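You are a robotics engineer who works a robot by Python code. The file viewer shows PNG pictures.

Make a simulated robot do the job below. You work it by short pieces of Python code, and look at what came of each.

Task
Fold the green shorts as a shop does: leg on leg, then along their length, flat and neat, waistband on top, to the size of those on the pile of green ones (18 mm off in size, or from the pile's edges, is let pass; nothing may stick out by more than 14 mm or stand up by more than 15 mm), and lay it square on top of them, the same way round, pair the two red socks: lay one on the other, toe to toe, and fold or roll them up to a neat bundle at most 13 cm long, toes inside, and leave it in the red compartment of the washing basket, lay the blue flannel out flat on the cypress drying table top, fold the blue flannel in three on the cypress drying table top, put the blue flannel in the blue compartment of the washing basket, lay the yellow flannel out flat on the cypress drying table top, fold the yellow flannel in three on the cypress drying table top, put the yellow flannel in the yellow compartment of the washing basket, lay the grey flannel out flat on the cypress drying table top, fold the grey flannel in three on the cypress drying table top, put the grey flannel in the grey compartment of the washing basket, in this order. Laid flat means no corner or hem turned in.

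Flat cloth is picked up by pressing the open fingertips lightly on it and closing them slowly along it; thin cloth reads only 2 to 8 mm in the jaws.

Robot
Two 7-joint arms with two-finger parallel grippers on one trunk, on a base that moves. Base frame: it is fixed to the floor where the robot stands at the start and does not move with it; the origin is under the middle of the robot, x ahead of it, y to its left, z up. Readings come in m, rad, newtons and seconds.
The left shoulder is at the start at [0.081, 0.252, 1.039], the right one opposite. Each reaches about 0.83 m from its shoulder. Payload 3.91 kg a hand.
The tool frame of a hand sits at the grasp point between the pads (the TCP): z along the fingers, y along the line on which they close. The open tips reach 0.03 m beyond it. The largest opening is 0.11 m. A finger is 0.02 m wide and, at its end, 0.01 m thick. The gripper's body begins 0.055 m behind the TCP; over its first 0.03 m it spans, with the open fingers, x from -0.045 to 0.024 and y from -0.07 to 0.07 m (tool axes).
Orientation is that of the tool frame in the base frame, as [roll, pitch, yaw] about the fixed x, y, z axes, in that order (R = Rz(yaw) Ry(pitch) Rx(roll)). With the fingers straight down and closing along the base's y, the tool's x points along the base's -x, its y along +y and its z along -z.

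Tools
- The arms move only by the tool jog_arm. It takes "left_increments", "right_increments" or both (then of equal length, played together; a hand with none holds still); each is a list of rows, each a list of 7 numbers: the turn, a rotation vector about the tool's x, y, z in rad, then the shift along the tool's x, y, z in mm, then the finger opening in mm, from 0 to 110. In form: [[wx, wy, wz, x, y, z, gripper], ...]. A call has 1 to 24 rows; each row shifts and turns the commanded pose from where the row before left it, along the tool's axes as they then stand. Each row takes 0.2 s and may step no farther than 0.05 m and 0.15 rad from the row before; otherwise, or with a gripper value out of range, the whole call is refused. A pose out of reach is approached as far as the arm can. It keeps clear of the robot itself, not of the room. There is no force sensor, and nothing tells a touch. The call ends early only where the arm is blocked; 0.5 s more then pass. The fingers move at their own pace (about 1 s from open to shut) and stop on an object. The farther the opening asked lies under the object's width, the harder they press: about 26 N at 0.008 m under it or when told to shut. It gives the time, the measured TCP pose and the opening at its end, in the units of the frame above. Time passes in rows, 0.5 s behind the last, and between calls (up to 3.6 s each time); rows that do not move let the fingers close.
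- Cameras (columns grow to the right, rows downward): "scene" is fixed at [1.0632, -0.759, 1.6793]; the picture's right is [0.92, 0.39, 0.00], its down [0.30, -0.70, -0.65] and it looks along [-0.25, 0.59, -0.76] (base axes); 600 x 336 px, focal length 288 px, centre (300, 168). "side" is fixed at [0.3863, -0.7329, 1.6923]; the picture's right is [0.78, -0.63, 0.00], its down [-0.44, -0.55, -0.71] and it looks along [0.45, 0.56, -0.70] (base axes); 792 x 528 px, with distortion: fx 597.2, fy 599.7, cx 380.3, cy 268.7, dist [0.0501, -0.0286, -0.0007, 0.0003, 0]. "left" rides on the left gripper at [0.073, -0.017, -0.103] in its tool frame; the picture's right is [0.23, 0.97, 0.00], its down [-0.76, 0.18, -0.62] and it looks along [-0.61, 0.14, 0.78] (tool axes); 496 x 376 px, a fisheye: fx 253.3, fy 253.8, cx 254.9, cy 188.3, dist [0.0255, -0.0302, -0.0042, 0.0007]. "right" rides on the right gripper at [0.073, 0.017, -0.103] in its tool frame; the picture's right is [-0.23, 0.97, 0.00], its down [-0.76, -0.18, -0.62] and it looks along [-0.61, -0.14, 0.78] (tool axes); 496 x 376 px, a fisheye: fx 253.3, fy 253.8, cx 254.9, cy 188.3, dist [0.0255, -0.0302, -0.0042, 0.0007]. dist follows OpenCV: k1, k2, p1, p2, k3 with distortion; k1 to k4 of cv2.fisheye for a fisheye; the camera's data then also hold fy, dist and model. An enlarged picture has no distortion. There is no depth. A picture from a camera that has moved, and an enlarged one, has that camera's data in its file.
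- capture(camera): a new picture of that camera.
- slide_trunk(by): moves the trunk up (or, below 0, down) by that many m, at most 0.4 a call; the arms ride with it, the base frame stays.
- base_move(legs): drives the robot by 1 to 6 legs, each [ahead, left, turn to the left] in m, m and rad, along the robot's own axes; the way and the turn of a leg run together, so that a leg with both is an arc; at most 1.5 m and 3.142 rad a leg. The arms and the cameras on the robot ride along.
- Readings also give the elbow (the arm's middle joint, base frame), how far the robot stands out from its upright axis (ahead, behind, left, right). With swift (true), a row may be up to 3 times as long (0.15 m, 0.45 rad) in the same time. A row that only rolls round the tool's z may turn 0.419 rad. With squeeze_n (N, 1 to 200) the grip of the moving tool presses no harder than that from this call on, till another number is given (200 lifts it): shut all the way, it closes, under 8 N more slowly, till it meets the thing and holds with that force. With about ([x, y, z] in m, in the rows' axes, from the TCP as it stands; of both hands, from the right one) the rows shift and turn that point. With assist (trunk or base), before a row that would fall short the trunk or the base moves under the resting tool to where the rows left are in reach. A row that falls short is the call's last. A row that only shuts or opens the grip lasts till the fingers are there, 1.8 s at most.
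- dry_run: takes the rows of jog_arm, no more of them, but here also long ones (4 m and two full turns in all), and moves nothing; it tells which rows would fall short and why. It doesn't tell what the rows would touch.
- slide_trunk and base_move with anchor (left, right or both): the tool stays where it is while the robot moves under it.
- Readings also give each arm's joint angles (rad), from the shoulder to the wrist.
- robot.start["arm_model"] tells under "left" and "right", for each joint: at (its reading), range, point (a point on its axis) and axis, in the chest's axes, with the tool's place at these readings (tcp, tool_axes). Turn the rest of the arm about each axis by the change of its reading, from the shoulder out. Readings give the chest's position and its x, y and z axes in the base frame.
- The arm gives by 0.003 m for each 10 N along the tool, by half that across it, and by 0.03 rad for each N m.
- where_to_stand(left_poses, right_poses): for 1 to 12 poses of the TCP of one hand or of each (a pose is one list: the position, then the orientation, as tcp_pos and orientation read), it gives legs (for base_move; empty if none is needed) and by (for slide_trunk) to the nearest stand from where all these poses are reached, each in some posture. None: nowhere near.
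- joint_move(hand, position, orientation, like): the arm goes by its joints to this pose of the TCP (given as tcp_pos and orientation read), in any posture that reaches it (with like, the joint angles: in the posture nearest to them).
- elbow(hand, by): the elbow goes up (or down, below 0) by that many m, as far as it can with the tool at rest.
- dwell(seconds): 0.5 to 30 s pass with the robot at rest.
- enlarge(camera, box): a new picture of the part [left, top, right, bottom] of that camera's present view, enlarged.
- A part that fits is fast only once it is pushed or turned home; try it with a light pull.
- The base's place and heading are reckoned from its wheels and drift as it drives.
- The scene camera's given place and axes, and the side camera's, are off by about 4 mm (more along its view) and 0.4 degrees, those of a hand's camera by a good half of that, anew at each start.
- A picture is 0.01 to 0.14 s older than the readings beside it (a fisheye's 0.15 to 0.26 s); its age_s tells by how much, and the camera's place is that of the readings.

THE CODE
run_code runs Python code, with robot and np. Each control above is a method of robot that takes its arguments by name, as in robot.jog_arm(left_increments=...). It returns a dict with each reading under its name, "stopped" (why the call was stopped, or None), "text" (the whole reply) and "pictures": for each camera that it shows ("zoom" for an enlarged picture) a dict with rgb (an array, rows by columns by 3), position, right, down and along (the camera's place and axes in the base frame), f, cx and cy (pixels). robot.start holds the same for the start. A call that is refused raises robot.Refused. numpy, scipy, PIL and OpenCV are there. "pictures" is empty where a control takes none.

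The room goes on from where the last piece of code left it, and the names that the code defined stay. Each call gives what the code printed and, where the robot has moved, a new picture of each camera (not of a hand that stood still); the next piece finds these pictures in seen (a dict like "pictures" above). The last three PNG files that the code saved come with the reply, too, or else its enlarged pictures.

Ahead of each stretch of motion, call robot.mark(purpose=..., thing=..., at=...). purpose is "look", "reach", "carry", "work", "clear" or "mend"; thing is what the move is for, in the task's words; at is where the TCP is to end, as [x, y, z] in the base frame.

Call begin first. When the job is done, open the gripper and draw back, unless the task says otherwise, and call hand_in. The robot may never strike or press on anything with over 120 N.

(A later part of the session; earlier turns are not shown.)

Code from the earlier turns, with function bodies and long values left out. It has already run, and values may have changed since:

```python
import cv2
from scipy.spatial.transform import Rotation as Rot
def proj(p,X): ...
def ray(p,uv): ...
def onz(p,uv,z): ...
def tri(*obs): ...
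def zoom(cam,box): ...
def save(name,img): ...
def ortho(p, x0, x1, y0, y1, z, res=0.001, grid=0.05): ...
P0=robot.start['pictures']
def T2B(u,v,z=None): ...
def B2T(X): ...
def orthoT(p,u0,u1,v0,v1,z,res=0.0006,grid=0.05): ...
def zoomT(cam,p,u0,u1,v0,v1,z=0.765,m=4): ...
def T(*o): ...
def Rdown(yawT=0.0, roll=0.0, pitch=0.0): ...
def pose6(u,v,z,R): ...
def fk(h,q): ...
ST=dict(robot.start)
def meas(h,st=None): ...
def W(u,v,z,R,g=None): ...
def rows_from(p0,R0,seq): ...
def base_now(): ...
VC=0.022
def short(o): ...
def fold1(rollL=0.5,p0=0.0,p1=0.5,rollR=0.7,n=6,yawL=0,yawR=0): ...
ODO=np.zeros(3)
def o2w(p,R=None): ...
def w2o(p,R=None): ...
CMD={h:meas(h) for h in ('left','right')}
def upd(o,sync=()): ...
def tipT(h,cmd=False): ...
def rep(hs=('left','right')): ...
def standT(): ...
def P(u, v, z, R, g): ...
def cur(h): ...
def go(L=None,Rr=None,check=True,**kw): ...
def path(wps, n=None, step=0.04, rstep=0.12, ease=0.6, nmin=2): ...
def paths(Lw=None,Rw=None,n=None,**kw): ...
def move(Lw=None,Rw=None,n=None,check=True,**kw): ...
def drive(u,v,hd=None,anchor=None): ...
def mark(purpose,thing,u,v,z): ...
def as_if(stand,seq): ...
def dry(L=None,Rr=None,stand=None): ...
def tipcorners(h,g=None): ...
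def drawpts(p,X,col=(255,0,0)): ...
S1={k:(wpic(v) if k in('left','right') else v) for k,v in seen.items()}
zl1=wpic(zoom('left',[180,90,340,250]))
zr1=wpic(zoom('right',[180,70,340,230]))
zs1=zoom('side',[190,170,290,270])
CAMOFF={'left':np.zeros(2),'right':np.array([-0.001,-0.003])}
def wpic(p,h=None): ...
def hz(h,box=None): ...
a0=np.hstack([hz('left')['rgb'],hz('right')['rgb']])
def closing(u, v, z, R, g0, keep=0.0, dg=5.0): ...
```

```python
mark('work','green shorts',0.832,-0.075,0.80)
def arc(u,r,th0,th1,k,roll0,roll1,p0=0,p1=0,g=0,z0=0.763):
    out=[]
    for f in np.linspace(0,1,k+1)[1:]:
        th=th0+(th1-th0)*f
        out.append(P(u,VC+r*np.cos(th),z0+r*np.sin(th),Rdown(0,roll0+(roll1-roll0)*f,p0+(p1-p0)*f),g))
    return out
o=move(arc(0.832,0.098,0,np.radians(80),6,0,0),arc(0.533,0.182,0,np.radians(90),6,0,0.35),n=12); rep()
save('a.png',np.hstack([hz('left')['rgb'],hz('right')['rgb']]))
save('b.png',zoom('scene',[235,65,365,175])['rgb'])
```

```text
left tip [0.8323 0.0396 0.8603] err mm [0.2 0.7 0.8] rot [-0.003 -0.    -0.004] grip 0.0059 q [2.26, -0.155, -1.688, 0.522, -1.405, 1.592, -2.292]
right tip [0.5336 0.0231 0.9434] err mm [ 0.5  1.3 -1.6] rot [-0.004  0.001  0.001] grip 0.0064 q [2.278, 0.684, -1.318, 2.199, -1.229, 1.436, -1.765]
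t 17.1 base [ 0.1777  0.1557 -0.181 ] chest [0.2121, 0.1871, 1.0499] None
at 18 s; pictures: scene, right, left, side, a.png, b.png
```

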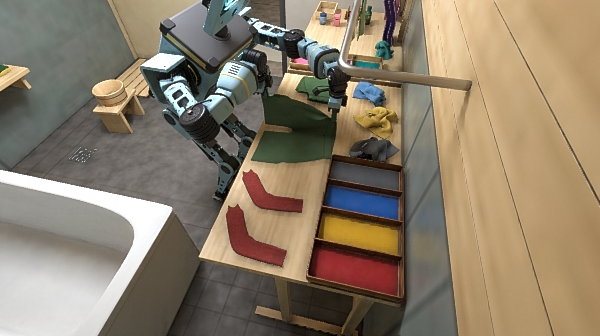

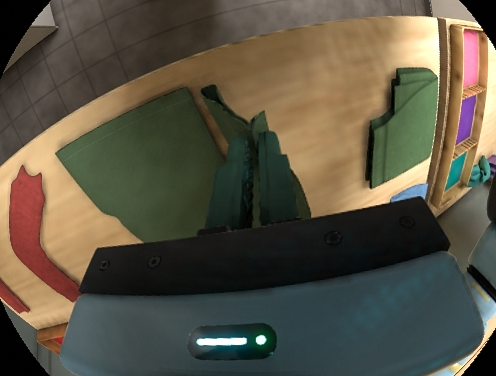

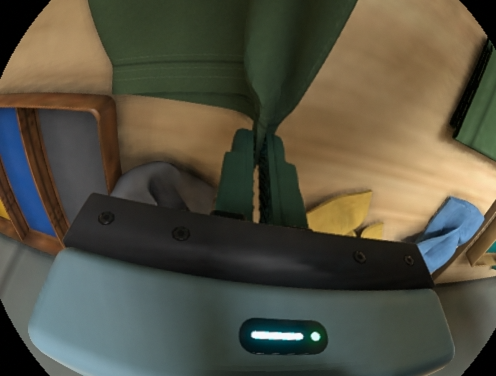

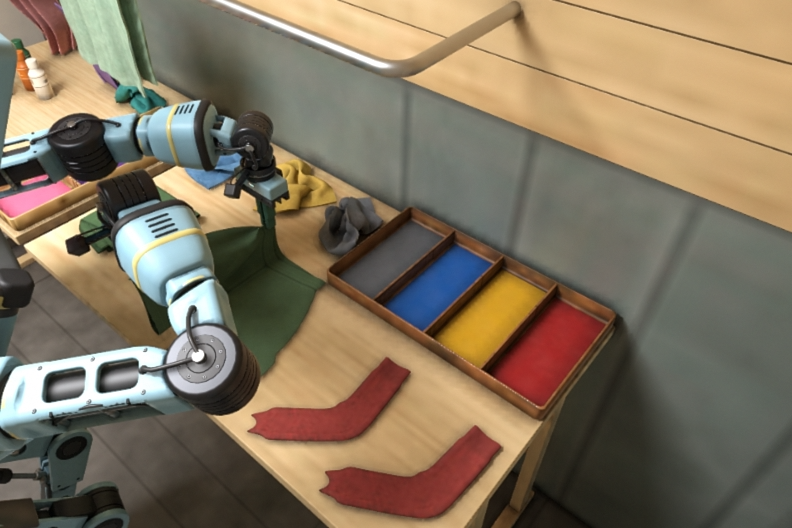

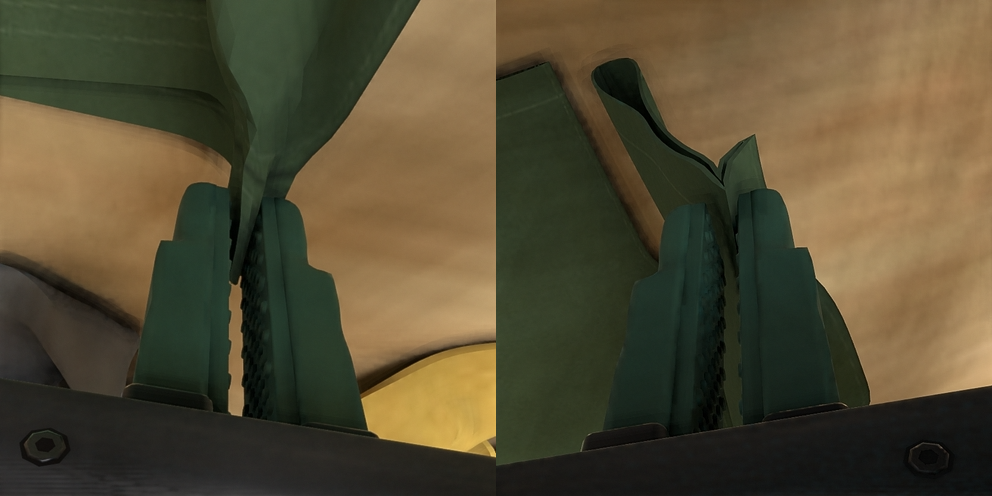

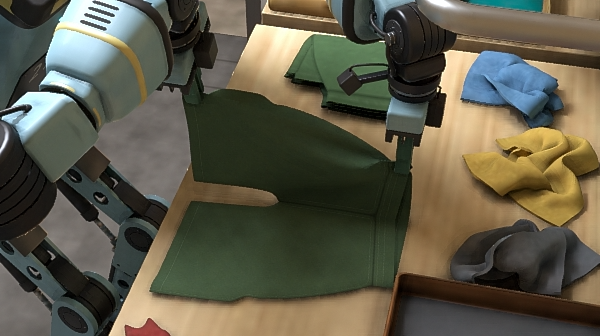

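```python
keep={h:CMD[h] for h in CMD}
o=drive(0.185,-0.025,-0.21,anchor='both'); rep()
for h in CMD: print((meas(h)[0]-keep[h][0])*1000)
S={k:(wpic(v,k) if k in('left','right') else v) for k,v in o['pictures'].items()}
print(S.keys())
pl=wpic(robot.capture(camera='left')['pictures']['left'],'left'); pr=wpic(robot.capture(camera='right')['pictures']['right'],'right')
save('b.png',np.hstack([orthoT(pl,0.65,0.95,-0.25,0.1,0.763),orthoT(pr,0.45,0.75,-0.25,0.1,0.763)]))
```

```text
left tip [0.8294 0.0381 0.8602] err mm [0. 0. 0.] rot [0. 0. 0.] grip 0.0059 q [2.334, 0.527, -1.735, 1.328, -1.405, 1.532, -2.143]
right tip [0.5321 0.0211 0.9435] err mm [0. 0. 0.] rot [0. 0. 0.] grip 0.0064 q [2.36, 0.096, -1.396, 1.93, -1.342, 1.33, -1.482]
t 22.1 base [ 0.1851 -0.0273 -0.21  ] chest [0.2502, 0.0074, 1.0492] None
[-2.434  -1.3058  0.6888]
[-0.6406 -0.9784 -1.4812]
dict_keys([])
at 22 s; pictures: scene, side, b.png
```

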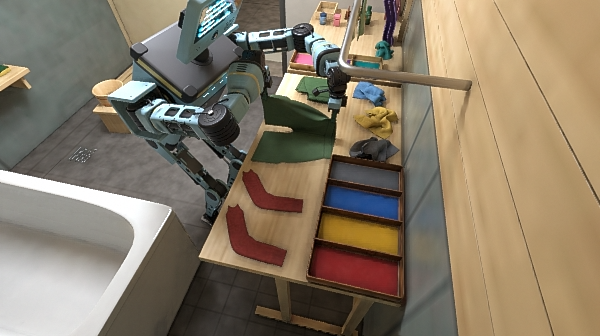

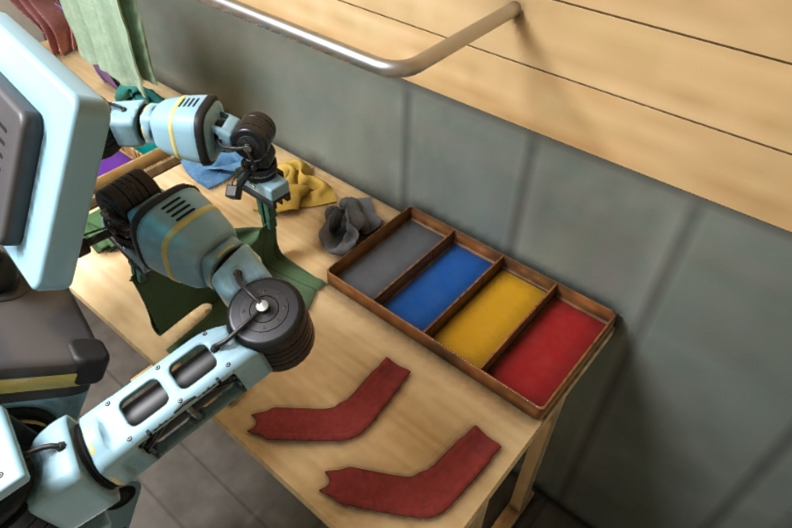

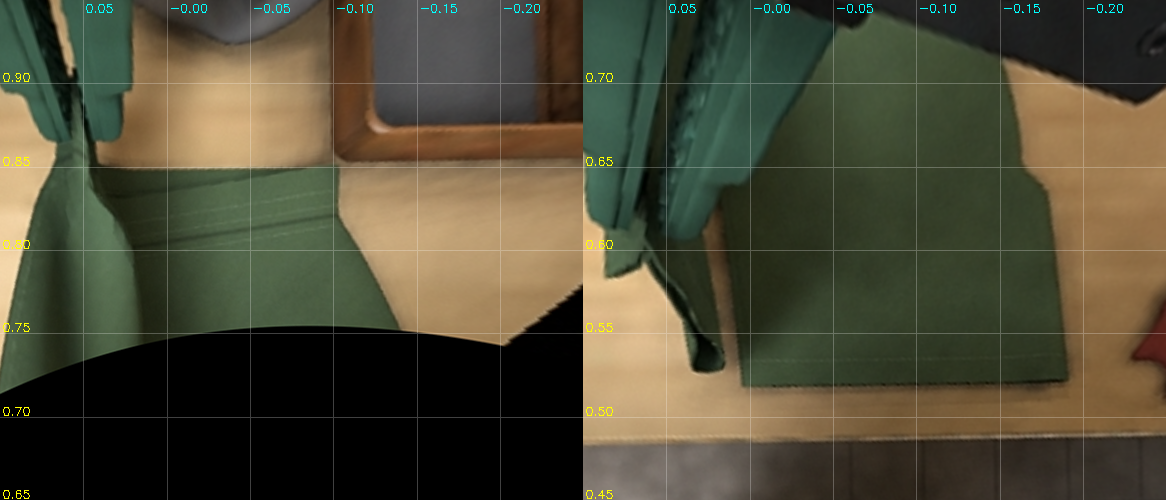

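```python
VC=0.028
Lw=arc(0.833,0.094,np.radians(83),np.radians(170),5,0,0.55,0,0.1,z0=0.763)
Rw=arc(0.537,0.18,np.radians(92),np.radians(173),5,0.35,0.8,z0=0.763)
o=move(Lw,Rw,n=12); rep()
save('a.png',np.hstack([hz('left')['rgb'],hz('right')['rgb']]))
save('b.png',zoom('scene',[235,95,365,185])['rgb'])
```

```text
left tip [ 0.8341 -0.0667  0.7785] err mm [ 1.3 -1.9 -0.9] rot [ 0.002 -0.005 -0.002] grip 0.0059 q [2.152, -0.195, -1.991, 0.581, -1.623, 1.73, -2.211]
right tip [ 0.5385 -0.1499  0.7832] err mm [ 1.4  1.  -1.7] rot [-0.001  0.003  0.003] grip 0.0048 q [1.735, 0.883, -1.433, 2.203, -1.454, 0.885, -2.208]
t 26.0 base [ 0.1852 -0.0274 -0.21  ] chest [0.2499, 0.0059, 1.0499] None
at 26 s; pictures: scene, right, left, side, a.png, b.png
```

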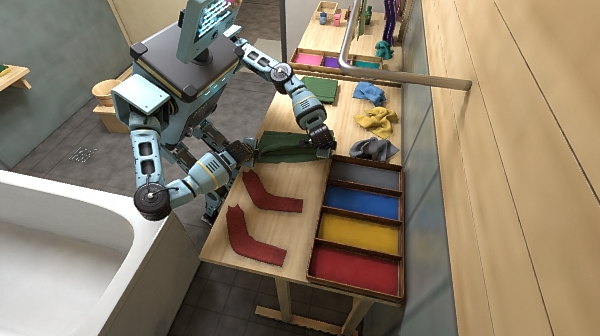

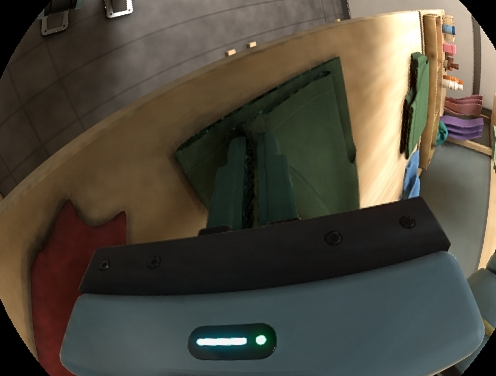

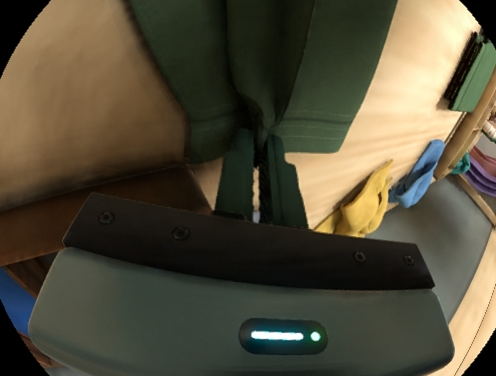

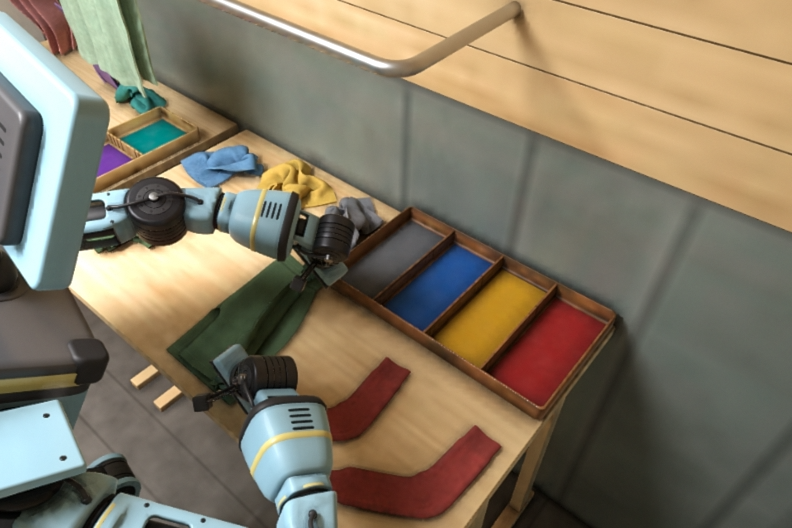

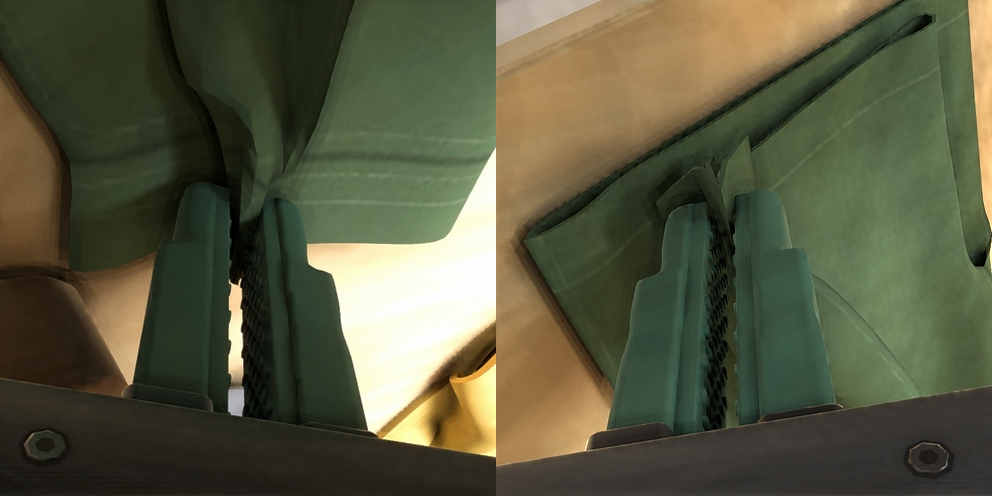

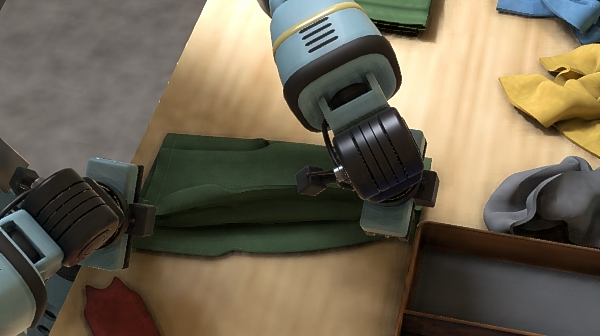

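```python
zA=zoomT('side',P0['side'],0.49,0.88,-0.22,0.08); zB=zoomT('scene',P0['scene'],0.49,0.88,-0.22,0.08)
pl=wpic(seen['left'],'left'); pr=wpic(seen['right'],'right')
save('a.png',zA['rgb'])
save('b.png',np.hstack([orthoT(zA,0.48,0.88,-0.22,0.08,0.766),orthoT(zB,0.48,0.88,-0.22,0.08,0.766)]))
save('c.png',np.hstack([orthoT(pl,0.48,0.88,-0.22,0.08,0.766),orthoT(pr,0.48,0.88,-0.22,0.08,0.766)]))
```

```text
at 26 s; pictures: a.png, b.png, c.png
```

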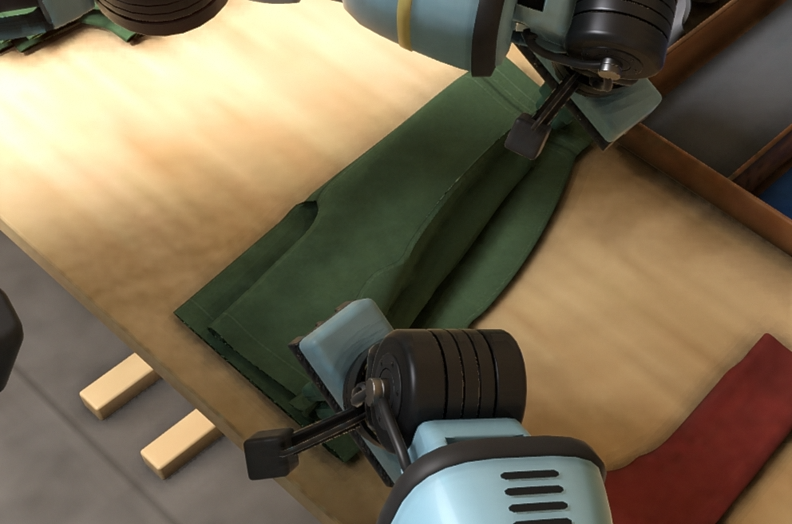

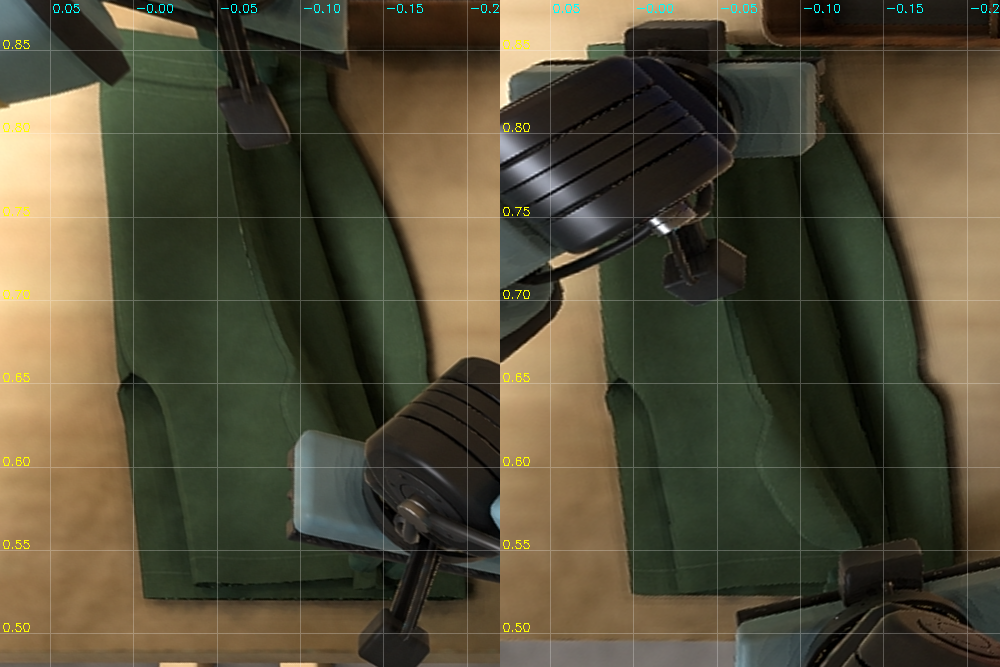

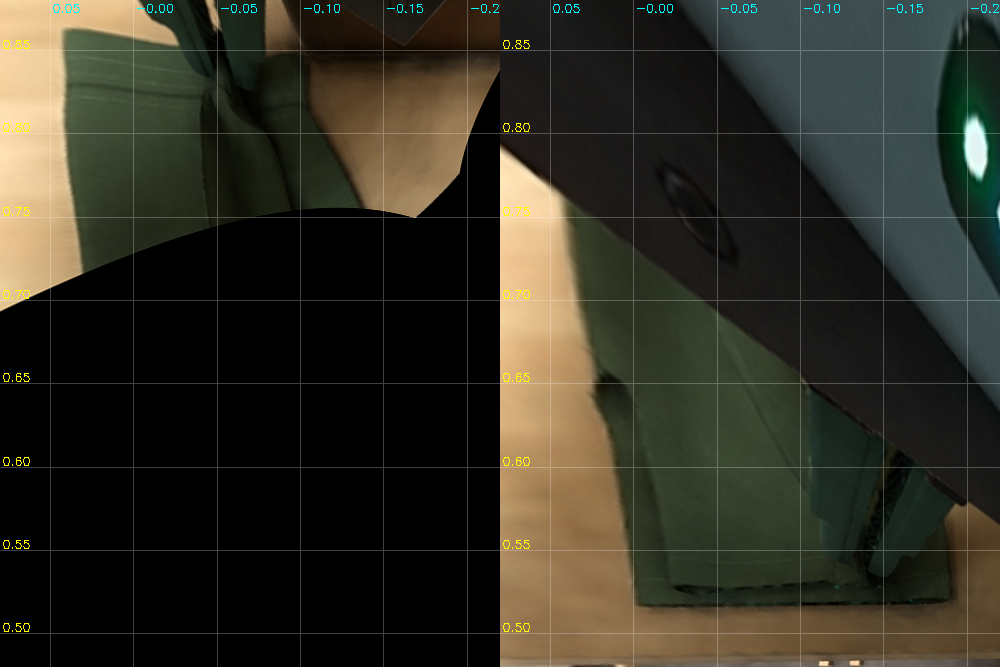

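```python
a=hz('right',[270,45,360,135]); b=hz('right',[200,85,290,175]); save('a.png',np.hstack([a['rgb'],b['rgb']]))
c=zoom('side',[160,325,260,410]); save('b.png',c['rgb'])
save('c.png',zoom('scene',[245,122,315,168])['rgb'])
```

```text
at 26 s; pictures: a.png, b.png, c.png
```

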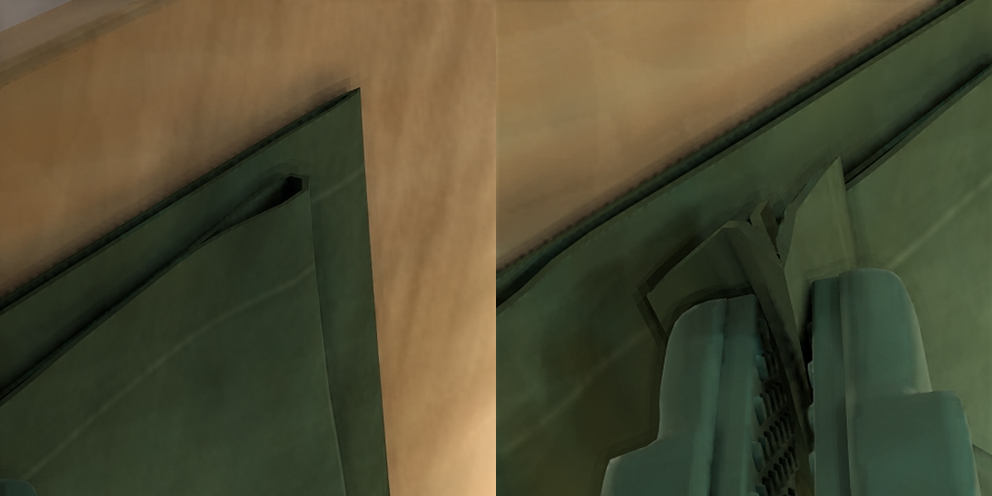

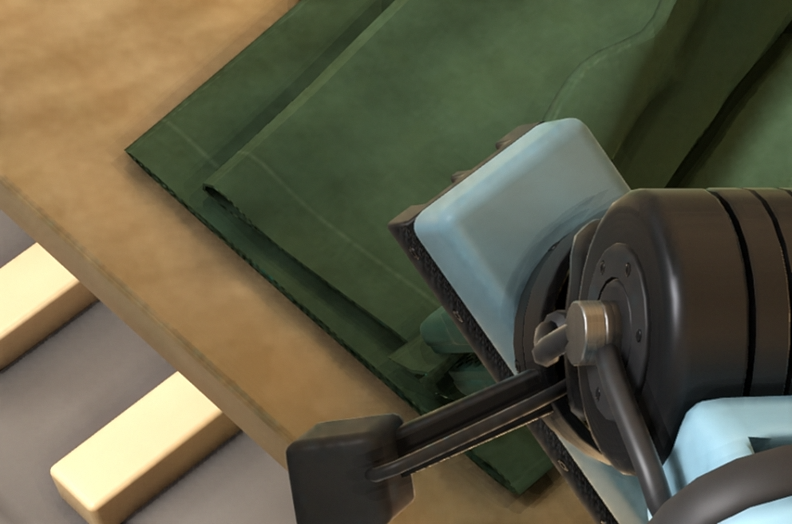

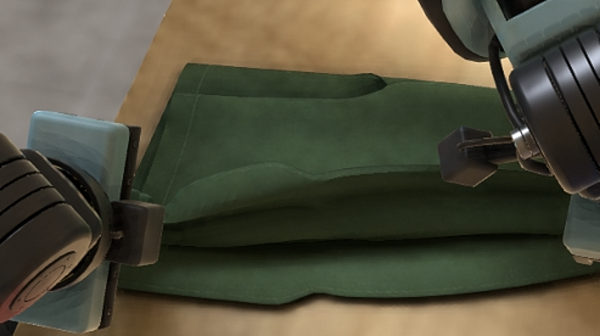

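```python
mark('mend','green shorts',0.535,0.015,0.96)
Lw=[P(0.833,-0.03,0.825,Rdown(0,0.35,0.06),0),P(0.833,0.018,0.853,Rdown(0,0.1,0.02),0)]
Rw=[P(0.536,-0.07,0.875,Rdown(0,0.55),0),P(0.534,0.018,0.935,Rdown(0,0.3),0)]
o=move(Lw,Rw,n=9); rep()
pr=wpic(o['pictures']['right'],'right')
save('a.png',hz('right',[130,40,330,240])['rgb'])
save('b.png',zoom('scene',[235,85,365,175])['rgb'])
```

```text
left tip [0.8322 0.0186 0.854 ] err mm [-0.9  0.5  1. ] rot [-0.002  0.002  0.003] grip 0.0057 q [2.325, 0.415, -1.756, 1.253, -1.454, 1.585, -2.112]
right tip [0.534  0.0184 0.9371] err mm [-0.1  0.2  2. ] rot [ 0.007 -0.001 -0.004] grip 0.0047 q [2.33, 0.073, -1.384, 1.918, -1.374, 1.391, -1.47]
t 28.3 base [ 0.1851 -0.0273 -0.21  ] chest [0.2501, 0.0058, 1.0497] None
Traceback (most recent call last):
  File "code25", line 6, in <module>
    pr=wpic(o['pictures']['right'],'right')
            ~~~~~~~~~~~~~^^^^^^^^^
KeyError: 'right'
at 28 s; pictures: scene, right, left, side
```

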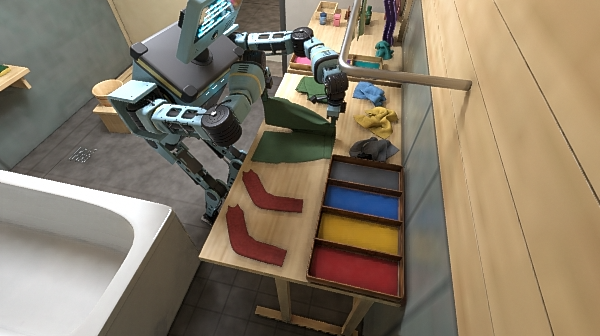

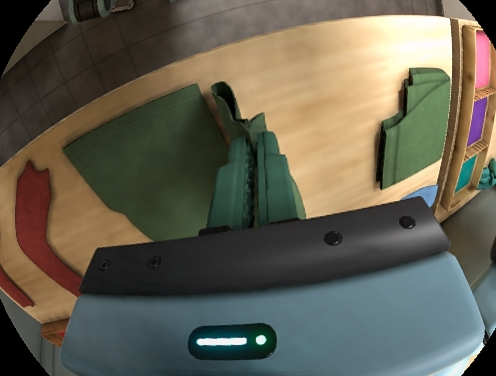

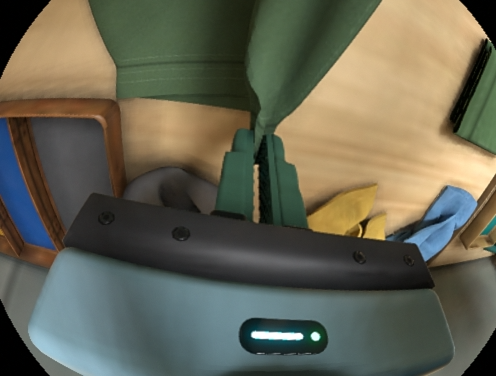

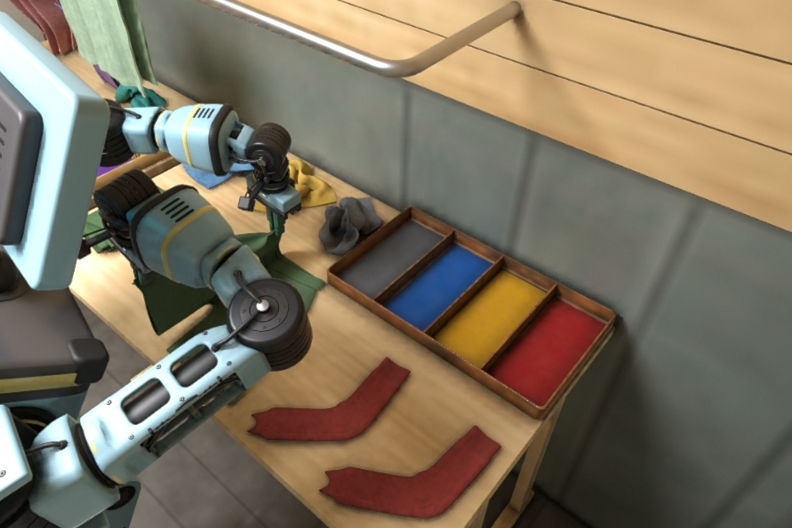

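```python
def cap(h):
    p=robot.capture(camera=h)['pictures'][h]
    return wpic(p,h) if h in('left','right') else p
za=hz('right',[170,60,290,180]); zb=zoom('side',[125,270,225,370]); zc_=zoom('scene',[245,90,320,150])
save('a.png',za['rgb']); save('b.png',zb['rgb']); save('c.png',zc_['rgb'])
```

```text
at 30 s; pictures: a.png, b.png, c.png
```

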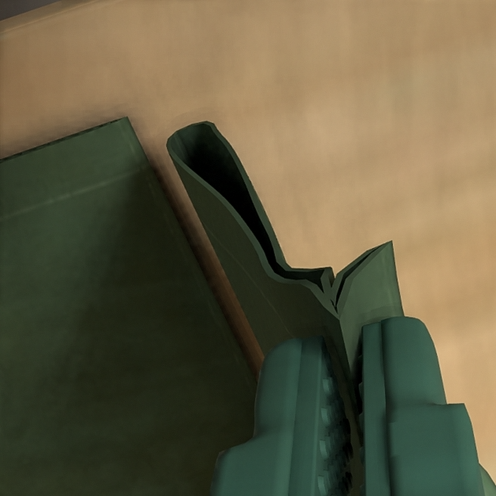

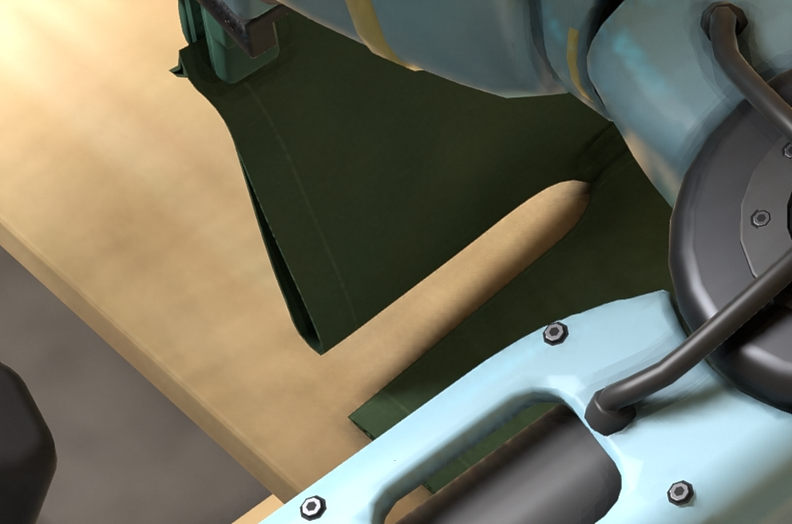

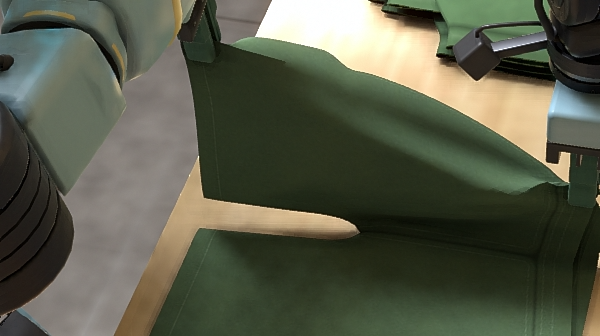

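```python
print(T((za,(178,140)),(zb,(320,352)),(zc_,(204,197))),T((za,(127,117)),(zb,(348,416)),(zc_,(198,229))))
print(T((za,(178,140)),(zc_,(204,197))),T((za,(127,117)),(zc_,(198,229))))
```

```text
(array([0.5258, 0.0144, 0.7842]), [0.0014, 0.0032, 0.0026]) (array([0.5216, 0.0035, 0.758 ]), [0.0022, 0.0035, 0.0023])
(array([0.5249, 0.0154, 0.7861]), [0.0011, 0.0011]) (array([0.5203, 0.0048, 0.759 ]), [0.0011, 0.0011])
at 30 s; pictures: none, as the robot has not moved
```

```python
mark('work','green shorts',0.532,-0.146,0.80)
Rw=[P(0.532,0.008,0.917,Rdown(0,0.35),0),P(0.532,-0.025,0.897,Rdown(0,0.5),0),P(0.532,-0.065,0.861,Rdown(0,0.65),0),P(0.532,-0.105,0.822,Rdown(0,0.8),0),P(0.532,-0.146,0.783,Rdown(0,0.85),0)]
Lw=[P(0.833,0.012,0.850,Rdown(0,0.15,0.02),0),P(0.833,-0.004,0.842,Rdown(0,0.25,0.04),0),P(0.833,-0.025,0.826,Rdown(0,0.38,0.06),0),P(0.833,-0.047,0.804,Rdown(0,0.5,0.08),0),P(0.833,-0.064,0.779,Rdown(0,0.55,0.1),0)]
o=move(Lw,Rw,n=12); rep()
zA=zoomT('side',P0['side'],0.49,0.88,-0.22,0.08); zB=zoomT('scene',P0['scene'],0.49,0.88,-0.22,0.08)
a=hz('right',[270,45,360,135]); b=hz('right',[200,85,290,175]); save('a.png',np.hstack([a['rgb'],b['rgb']]))
save('b.png',np.hstack([orthoT(zA,0.48,0.88,-0.22,0.08,0.766),orthoT(zB,0.48,0.88,-0.22,0.08,0.766)]))
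save('c.png',zA['rgb'])
```

```text
left tip [ 0.8317 -0.0633  0.7797] err mm [-1.4  0.5  0.8] rot [-0.003 -0.003  0.004] grip 0.0057 q [2.157, -0.173, -1.972, 0.62, -1.63, 1.735, -2.19]
right tip [ 0.5328 -0.1461  0.7842] err mm [0.8 0.  1.2] rot [ 0.001  0.    -0.   ] grip 0.0047 q [1.702, 0.901, -1.424, 2.215, -1.435, 0.841, -2.244]
t 32.7 base [ 0.1852 -0.0273 -0.21  ] chest [0.2501, 0.006, 1.0494] None
at 33 s; pictures: scene, right, left, side, a.png, b.png, c.png
```

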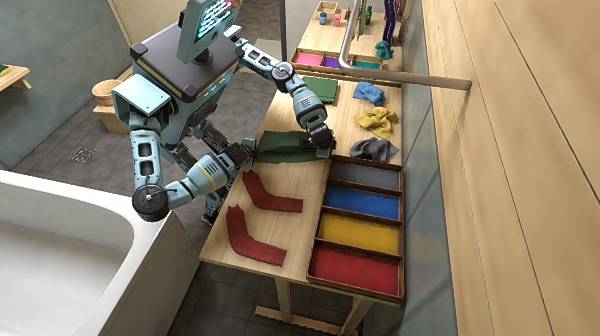

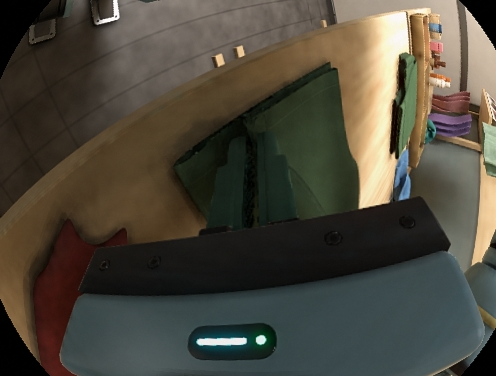

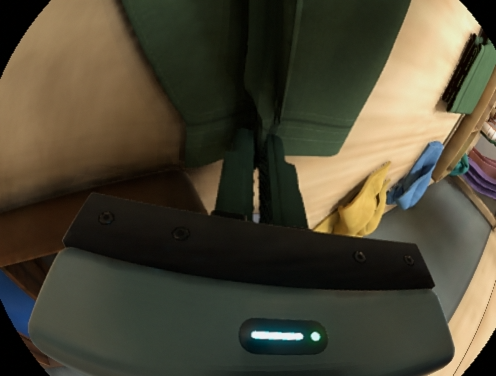

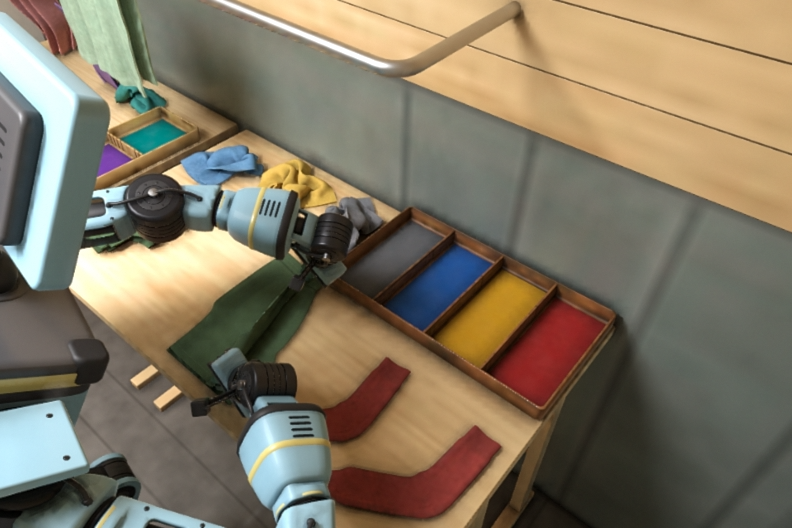

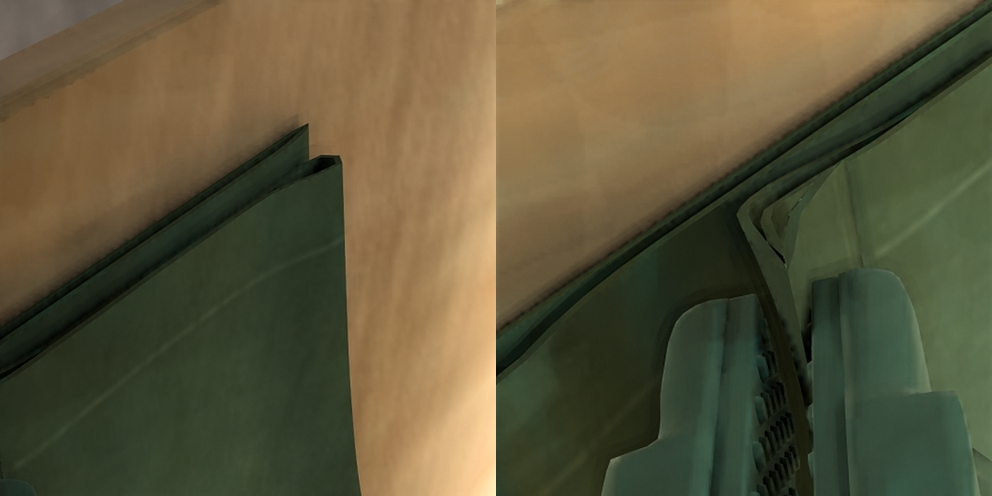

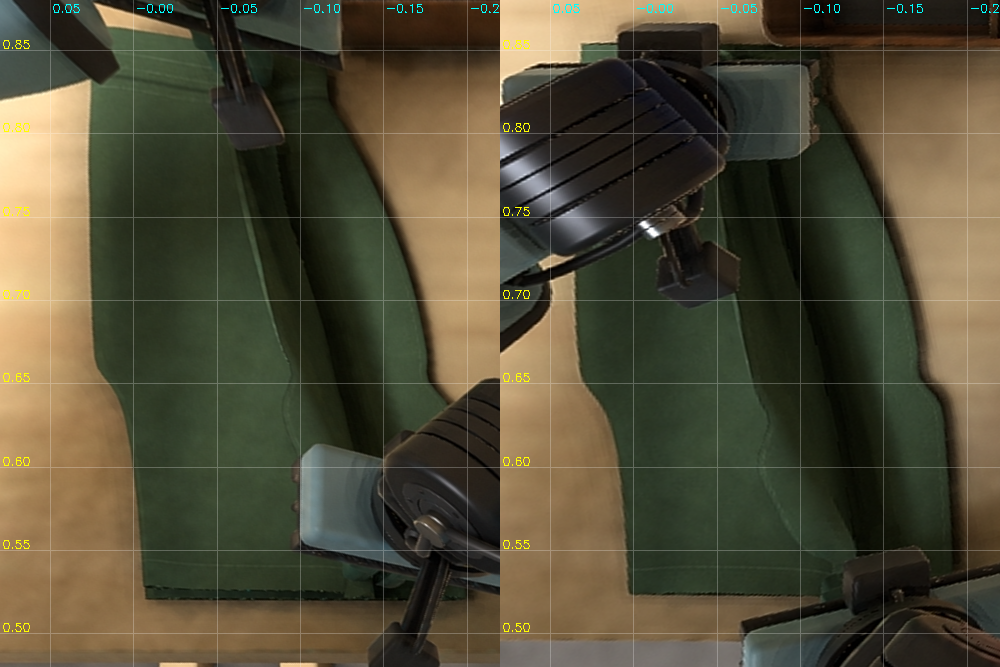

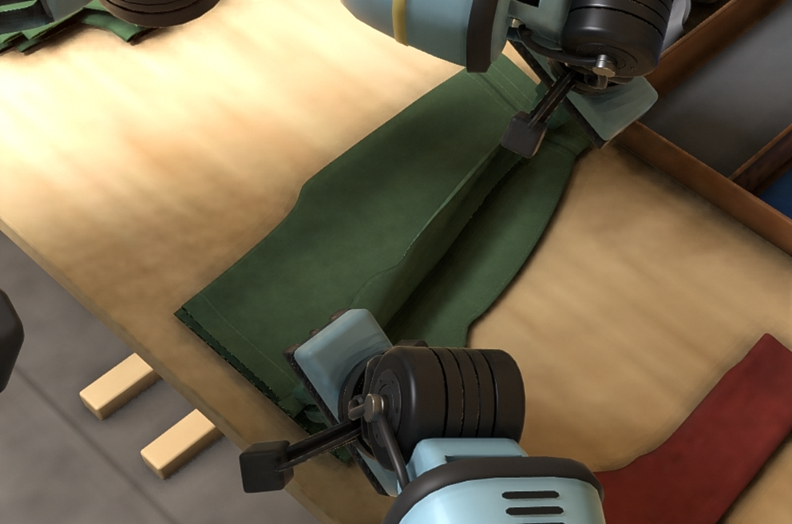

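```python
mark('clear','green shorts',0.825,-0.11,0.86)
def setg(h,g): p,R,_=cur(h); return (p,R,float(g))
L=[setg('left',12),setg('left',20)]; R_=[setg('right',12),setg('right',20)]
La=path([L[-1],P(0.831,-0.085,0.797,Rdown(0,0.55,0.1),24),P(0.825,-0.115,0.84,Rdown(0,0.45,0.1),30)],n=6)
Ra=path([R_[-1],P(0.532,-0.175,0.797,Rdown(0,0.85),24),P(0.535,-0.215,0.84,Rdown(0,0.7),30)],n=6)
o=go(L+La,R_+Ra); rep()
zA=zoomT('side',P0['side'],0.49,0.88,-0.22,0.08); zB=zoomT('scene',P0['scene'],0.49,0.88,-0.22,0.08)
save('b.png',np.hstack([orthoT(zA,0.48,0.88,-0.22,0.08,0.766),orthoT(zB,0.48,0.88,-0.22,0.08,0.766)]))
save('c.png',zA['rgb'])
```

```text
Traceback (most recent call last):
  File "code29", line 7, in <module>
    o=go(L+La,R_+Ra); rep()
  File "code14", line 36, in go
    if bad: raise RuntimeError('dry run: %s'%bad)
            ^^^^^^^^^^^^^^^^^^^^^^^^^^^^^^^^^^^^^
RuntimeError: dry run: {'left hand would fall short': "row 5 (row 5: the arm would meet the robot's body; short by 0.017 m and 0.017 rad; no clear posture reaches the last pose from here; it does with the base 0.1 m ahead and 0.0 to the left; it does with the tool turned by [-0.157, -0.192, -0.105] rad about the base axes; with assist the robot looks for a place from which the rows are in reach)"}
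at 33 s; pictures: scene, side
```

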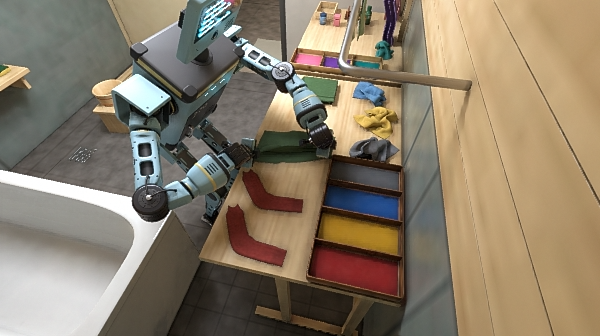

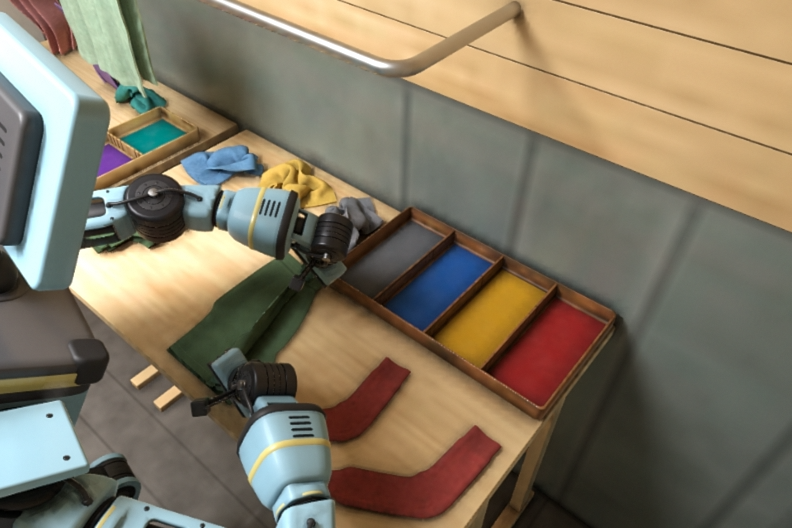

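```python
La=path([L[-1],P(0.831,-0.085,0.795,Rdown(0,0.42,0.12),24),P(0.825,-0.11,0.835,Rdown(0,0.2,0.15),30)],n=6)
o=go(L+La,R_+Ra); rep()
zA=zoomT('side',P0['side'],0.49,0.88,-0.22,0.08); zB=zoomT('scene',P0['scene'],0.49,0.88,-0.22,0.08)
save('b.png',np.hstack([orthoT(zA,0.48,0.88,-0.22,0.08,0.766),orthoT(zB,0.48,0.88,-0.22,0.08,0.766)]))
save('c.png',zA['rgb'])
```

```text
left tip [ 0.8249 -0.1096  0.8365] err mm [-0.2  0.4  1.5] rot [-0.001  0.001 -0.002] grip 0.03 q [2.307, 0.014, -1.826, 0.969, -1.525, 1.566, -2.016]
right tip [ 0.5363 -0.2142  0.8405] err mm [1.1 0.9 0.5] rot [ 0.002  0.001 -0.004] grip 0.0297 q [1.876, 1.035, -1.342, 2.244, -1.274, 1.073, -2.25]
t 35.6 base [ 0.1851 -0.0273 -0.21  ] chest [0.2506, 0.0064, 1.047] None
at 36 s; pictures: scene, right, left, side, b.png, c.png
```

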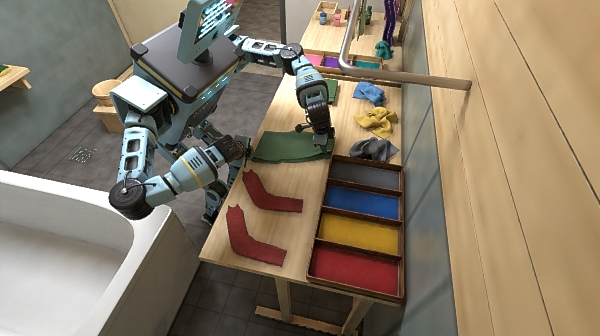

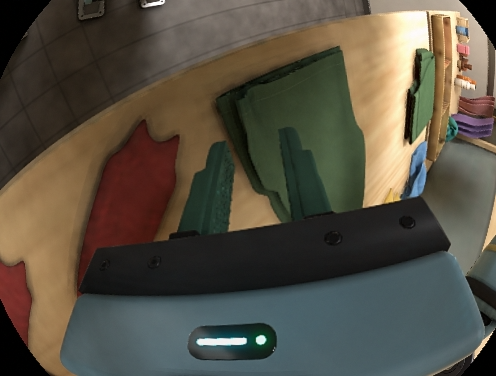

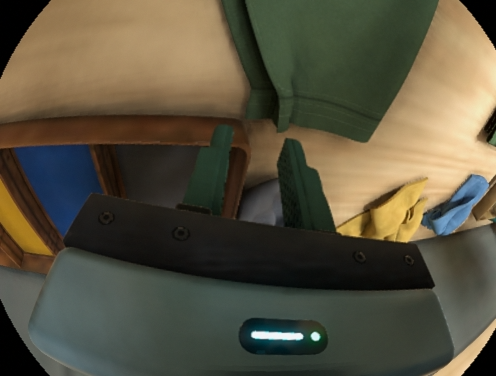

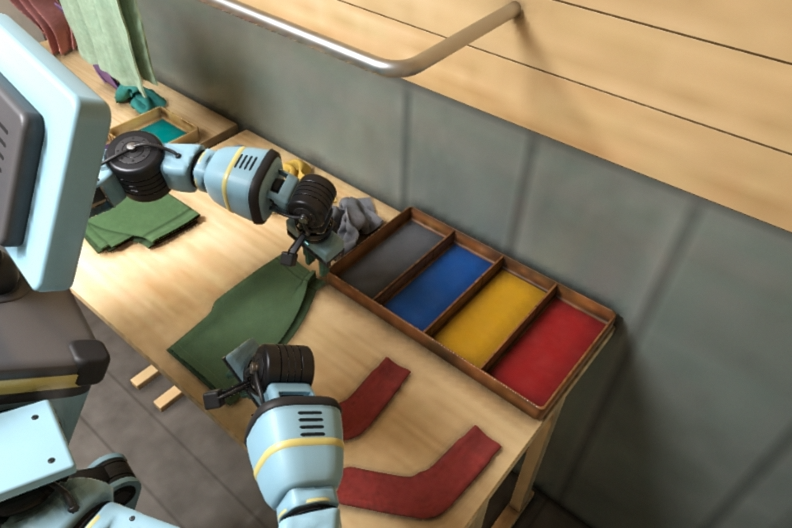

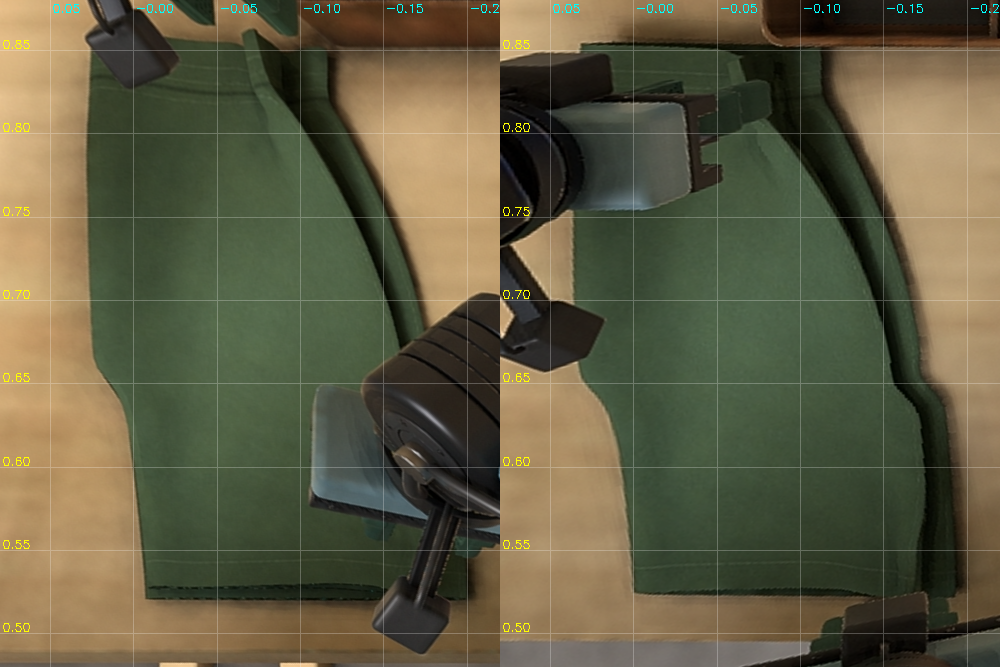

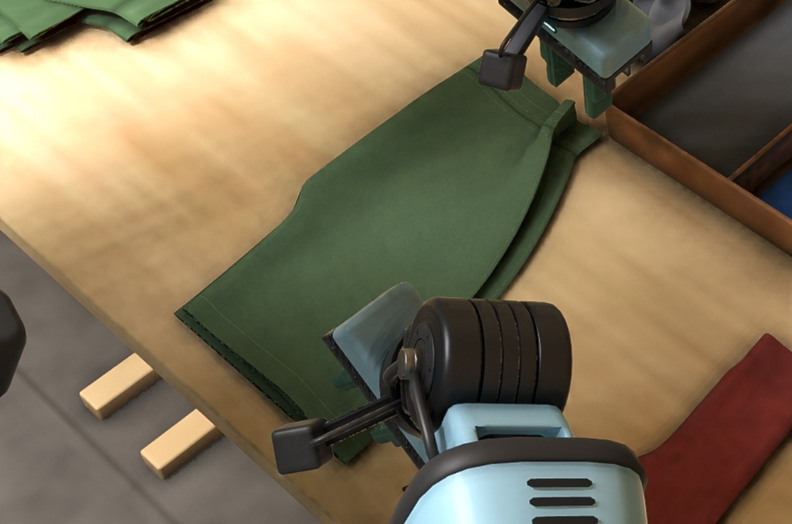

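```python
a=hz('left',[235,70,325,160]); b=hz('right',[205,60,295,150]); save('a.png',np.hstack([a['rgb'],b['rgb']]))
c=zoom('side',[265,245,345,305]); save('b.png',c['rgb'])
d=zoom('scene',[290,130,350,168]); save('c.png',d['rgb'])
```

```text
at 36 s; pictures: a.png, b.png, c.png
```

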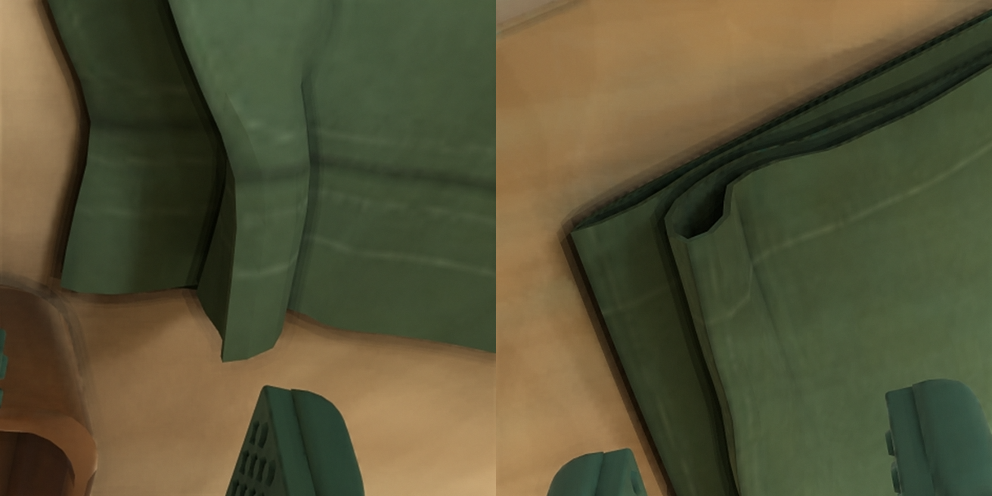

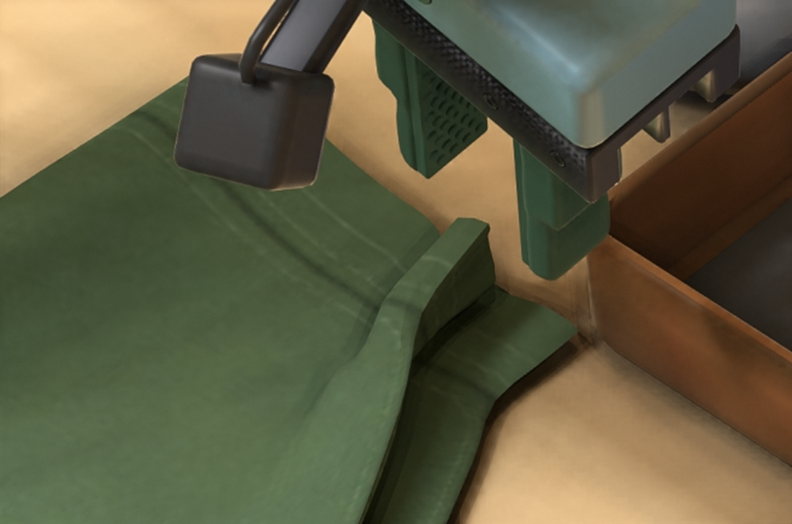

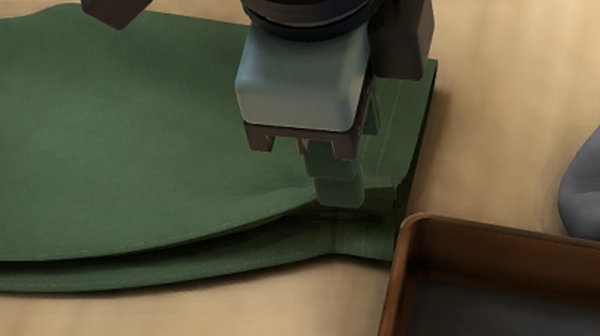

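```python
print('waist top',T((a,(275,345)),(c,(457,218))),T((a,(222,360)),(c,(490,224))),'base',T((a,(290,315)),(c,(441,232))),'lower corner',T((a,(62,289)),(c,(580,333))))
print(B2T(onz(a,[(290,315),(305,160),(197,288),(62,289)],0.767)))
print(B2T(onz(b,[(730-496,180),(665-496,200),(572-496,232),(755-496,290)],0.767)))
pr=cap('right'); pl=cap('left')
save('c.png',np.hstack([orthoT(pl,0.48,0.88,-0.22,0.08,0.767),orthoT(pr,0.48,0.88,-0.22,0.08,0.767)]))
save('a.png',zoom('scene',[240,140,290,171])['rgb'])
```

```text
waist top (array([ 0.8719, -0.0488,  0.7445]), [0.0014, 0.0014]) (array([ 0.8714, -0.0624,  0.7517]), [0.0011, 0.0011]) base (array([ 0.8678, -0.046 ,  0.7402]), [0.002, 0.002]) lower corner (array([ 0.8706, -0.0935,  0.7334]), [0.0011, 0.0011])
[[ 0.8484 -0.0597  0.767 ]
 [ 0.8193 -0.0673  0.767 ]
 [ 0.845  -0.0786  0.767 ]
 [ 0.848  -0.1024  0.767 ]]
[[ 0.5222 -0.1583  0.767 ]
 [ 0.5203 -0.1723  0.767 ]
 [ 0.5182 -0.1912  0.767 ]
 [ 0.5423 -0.1588  0.767 ]]
at 36 s; pictures: c.png, a.png
```

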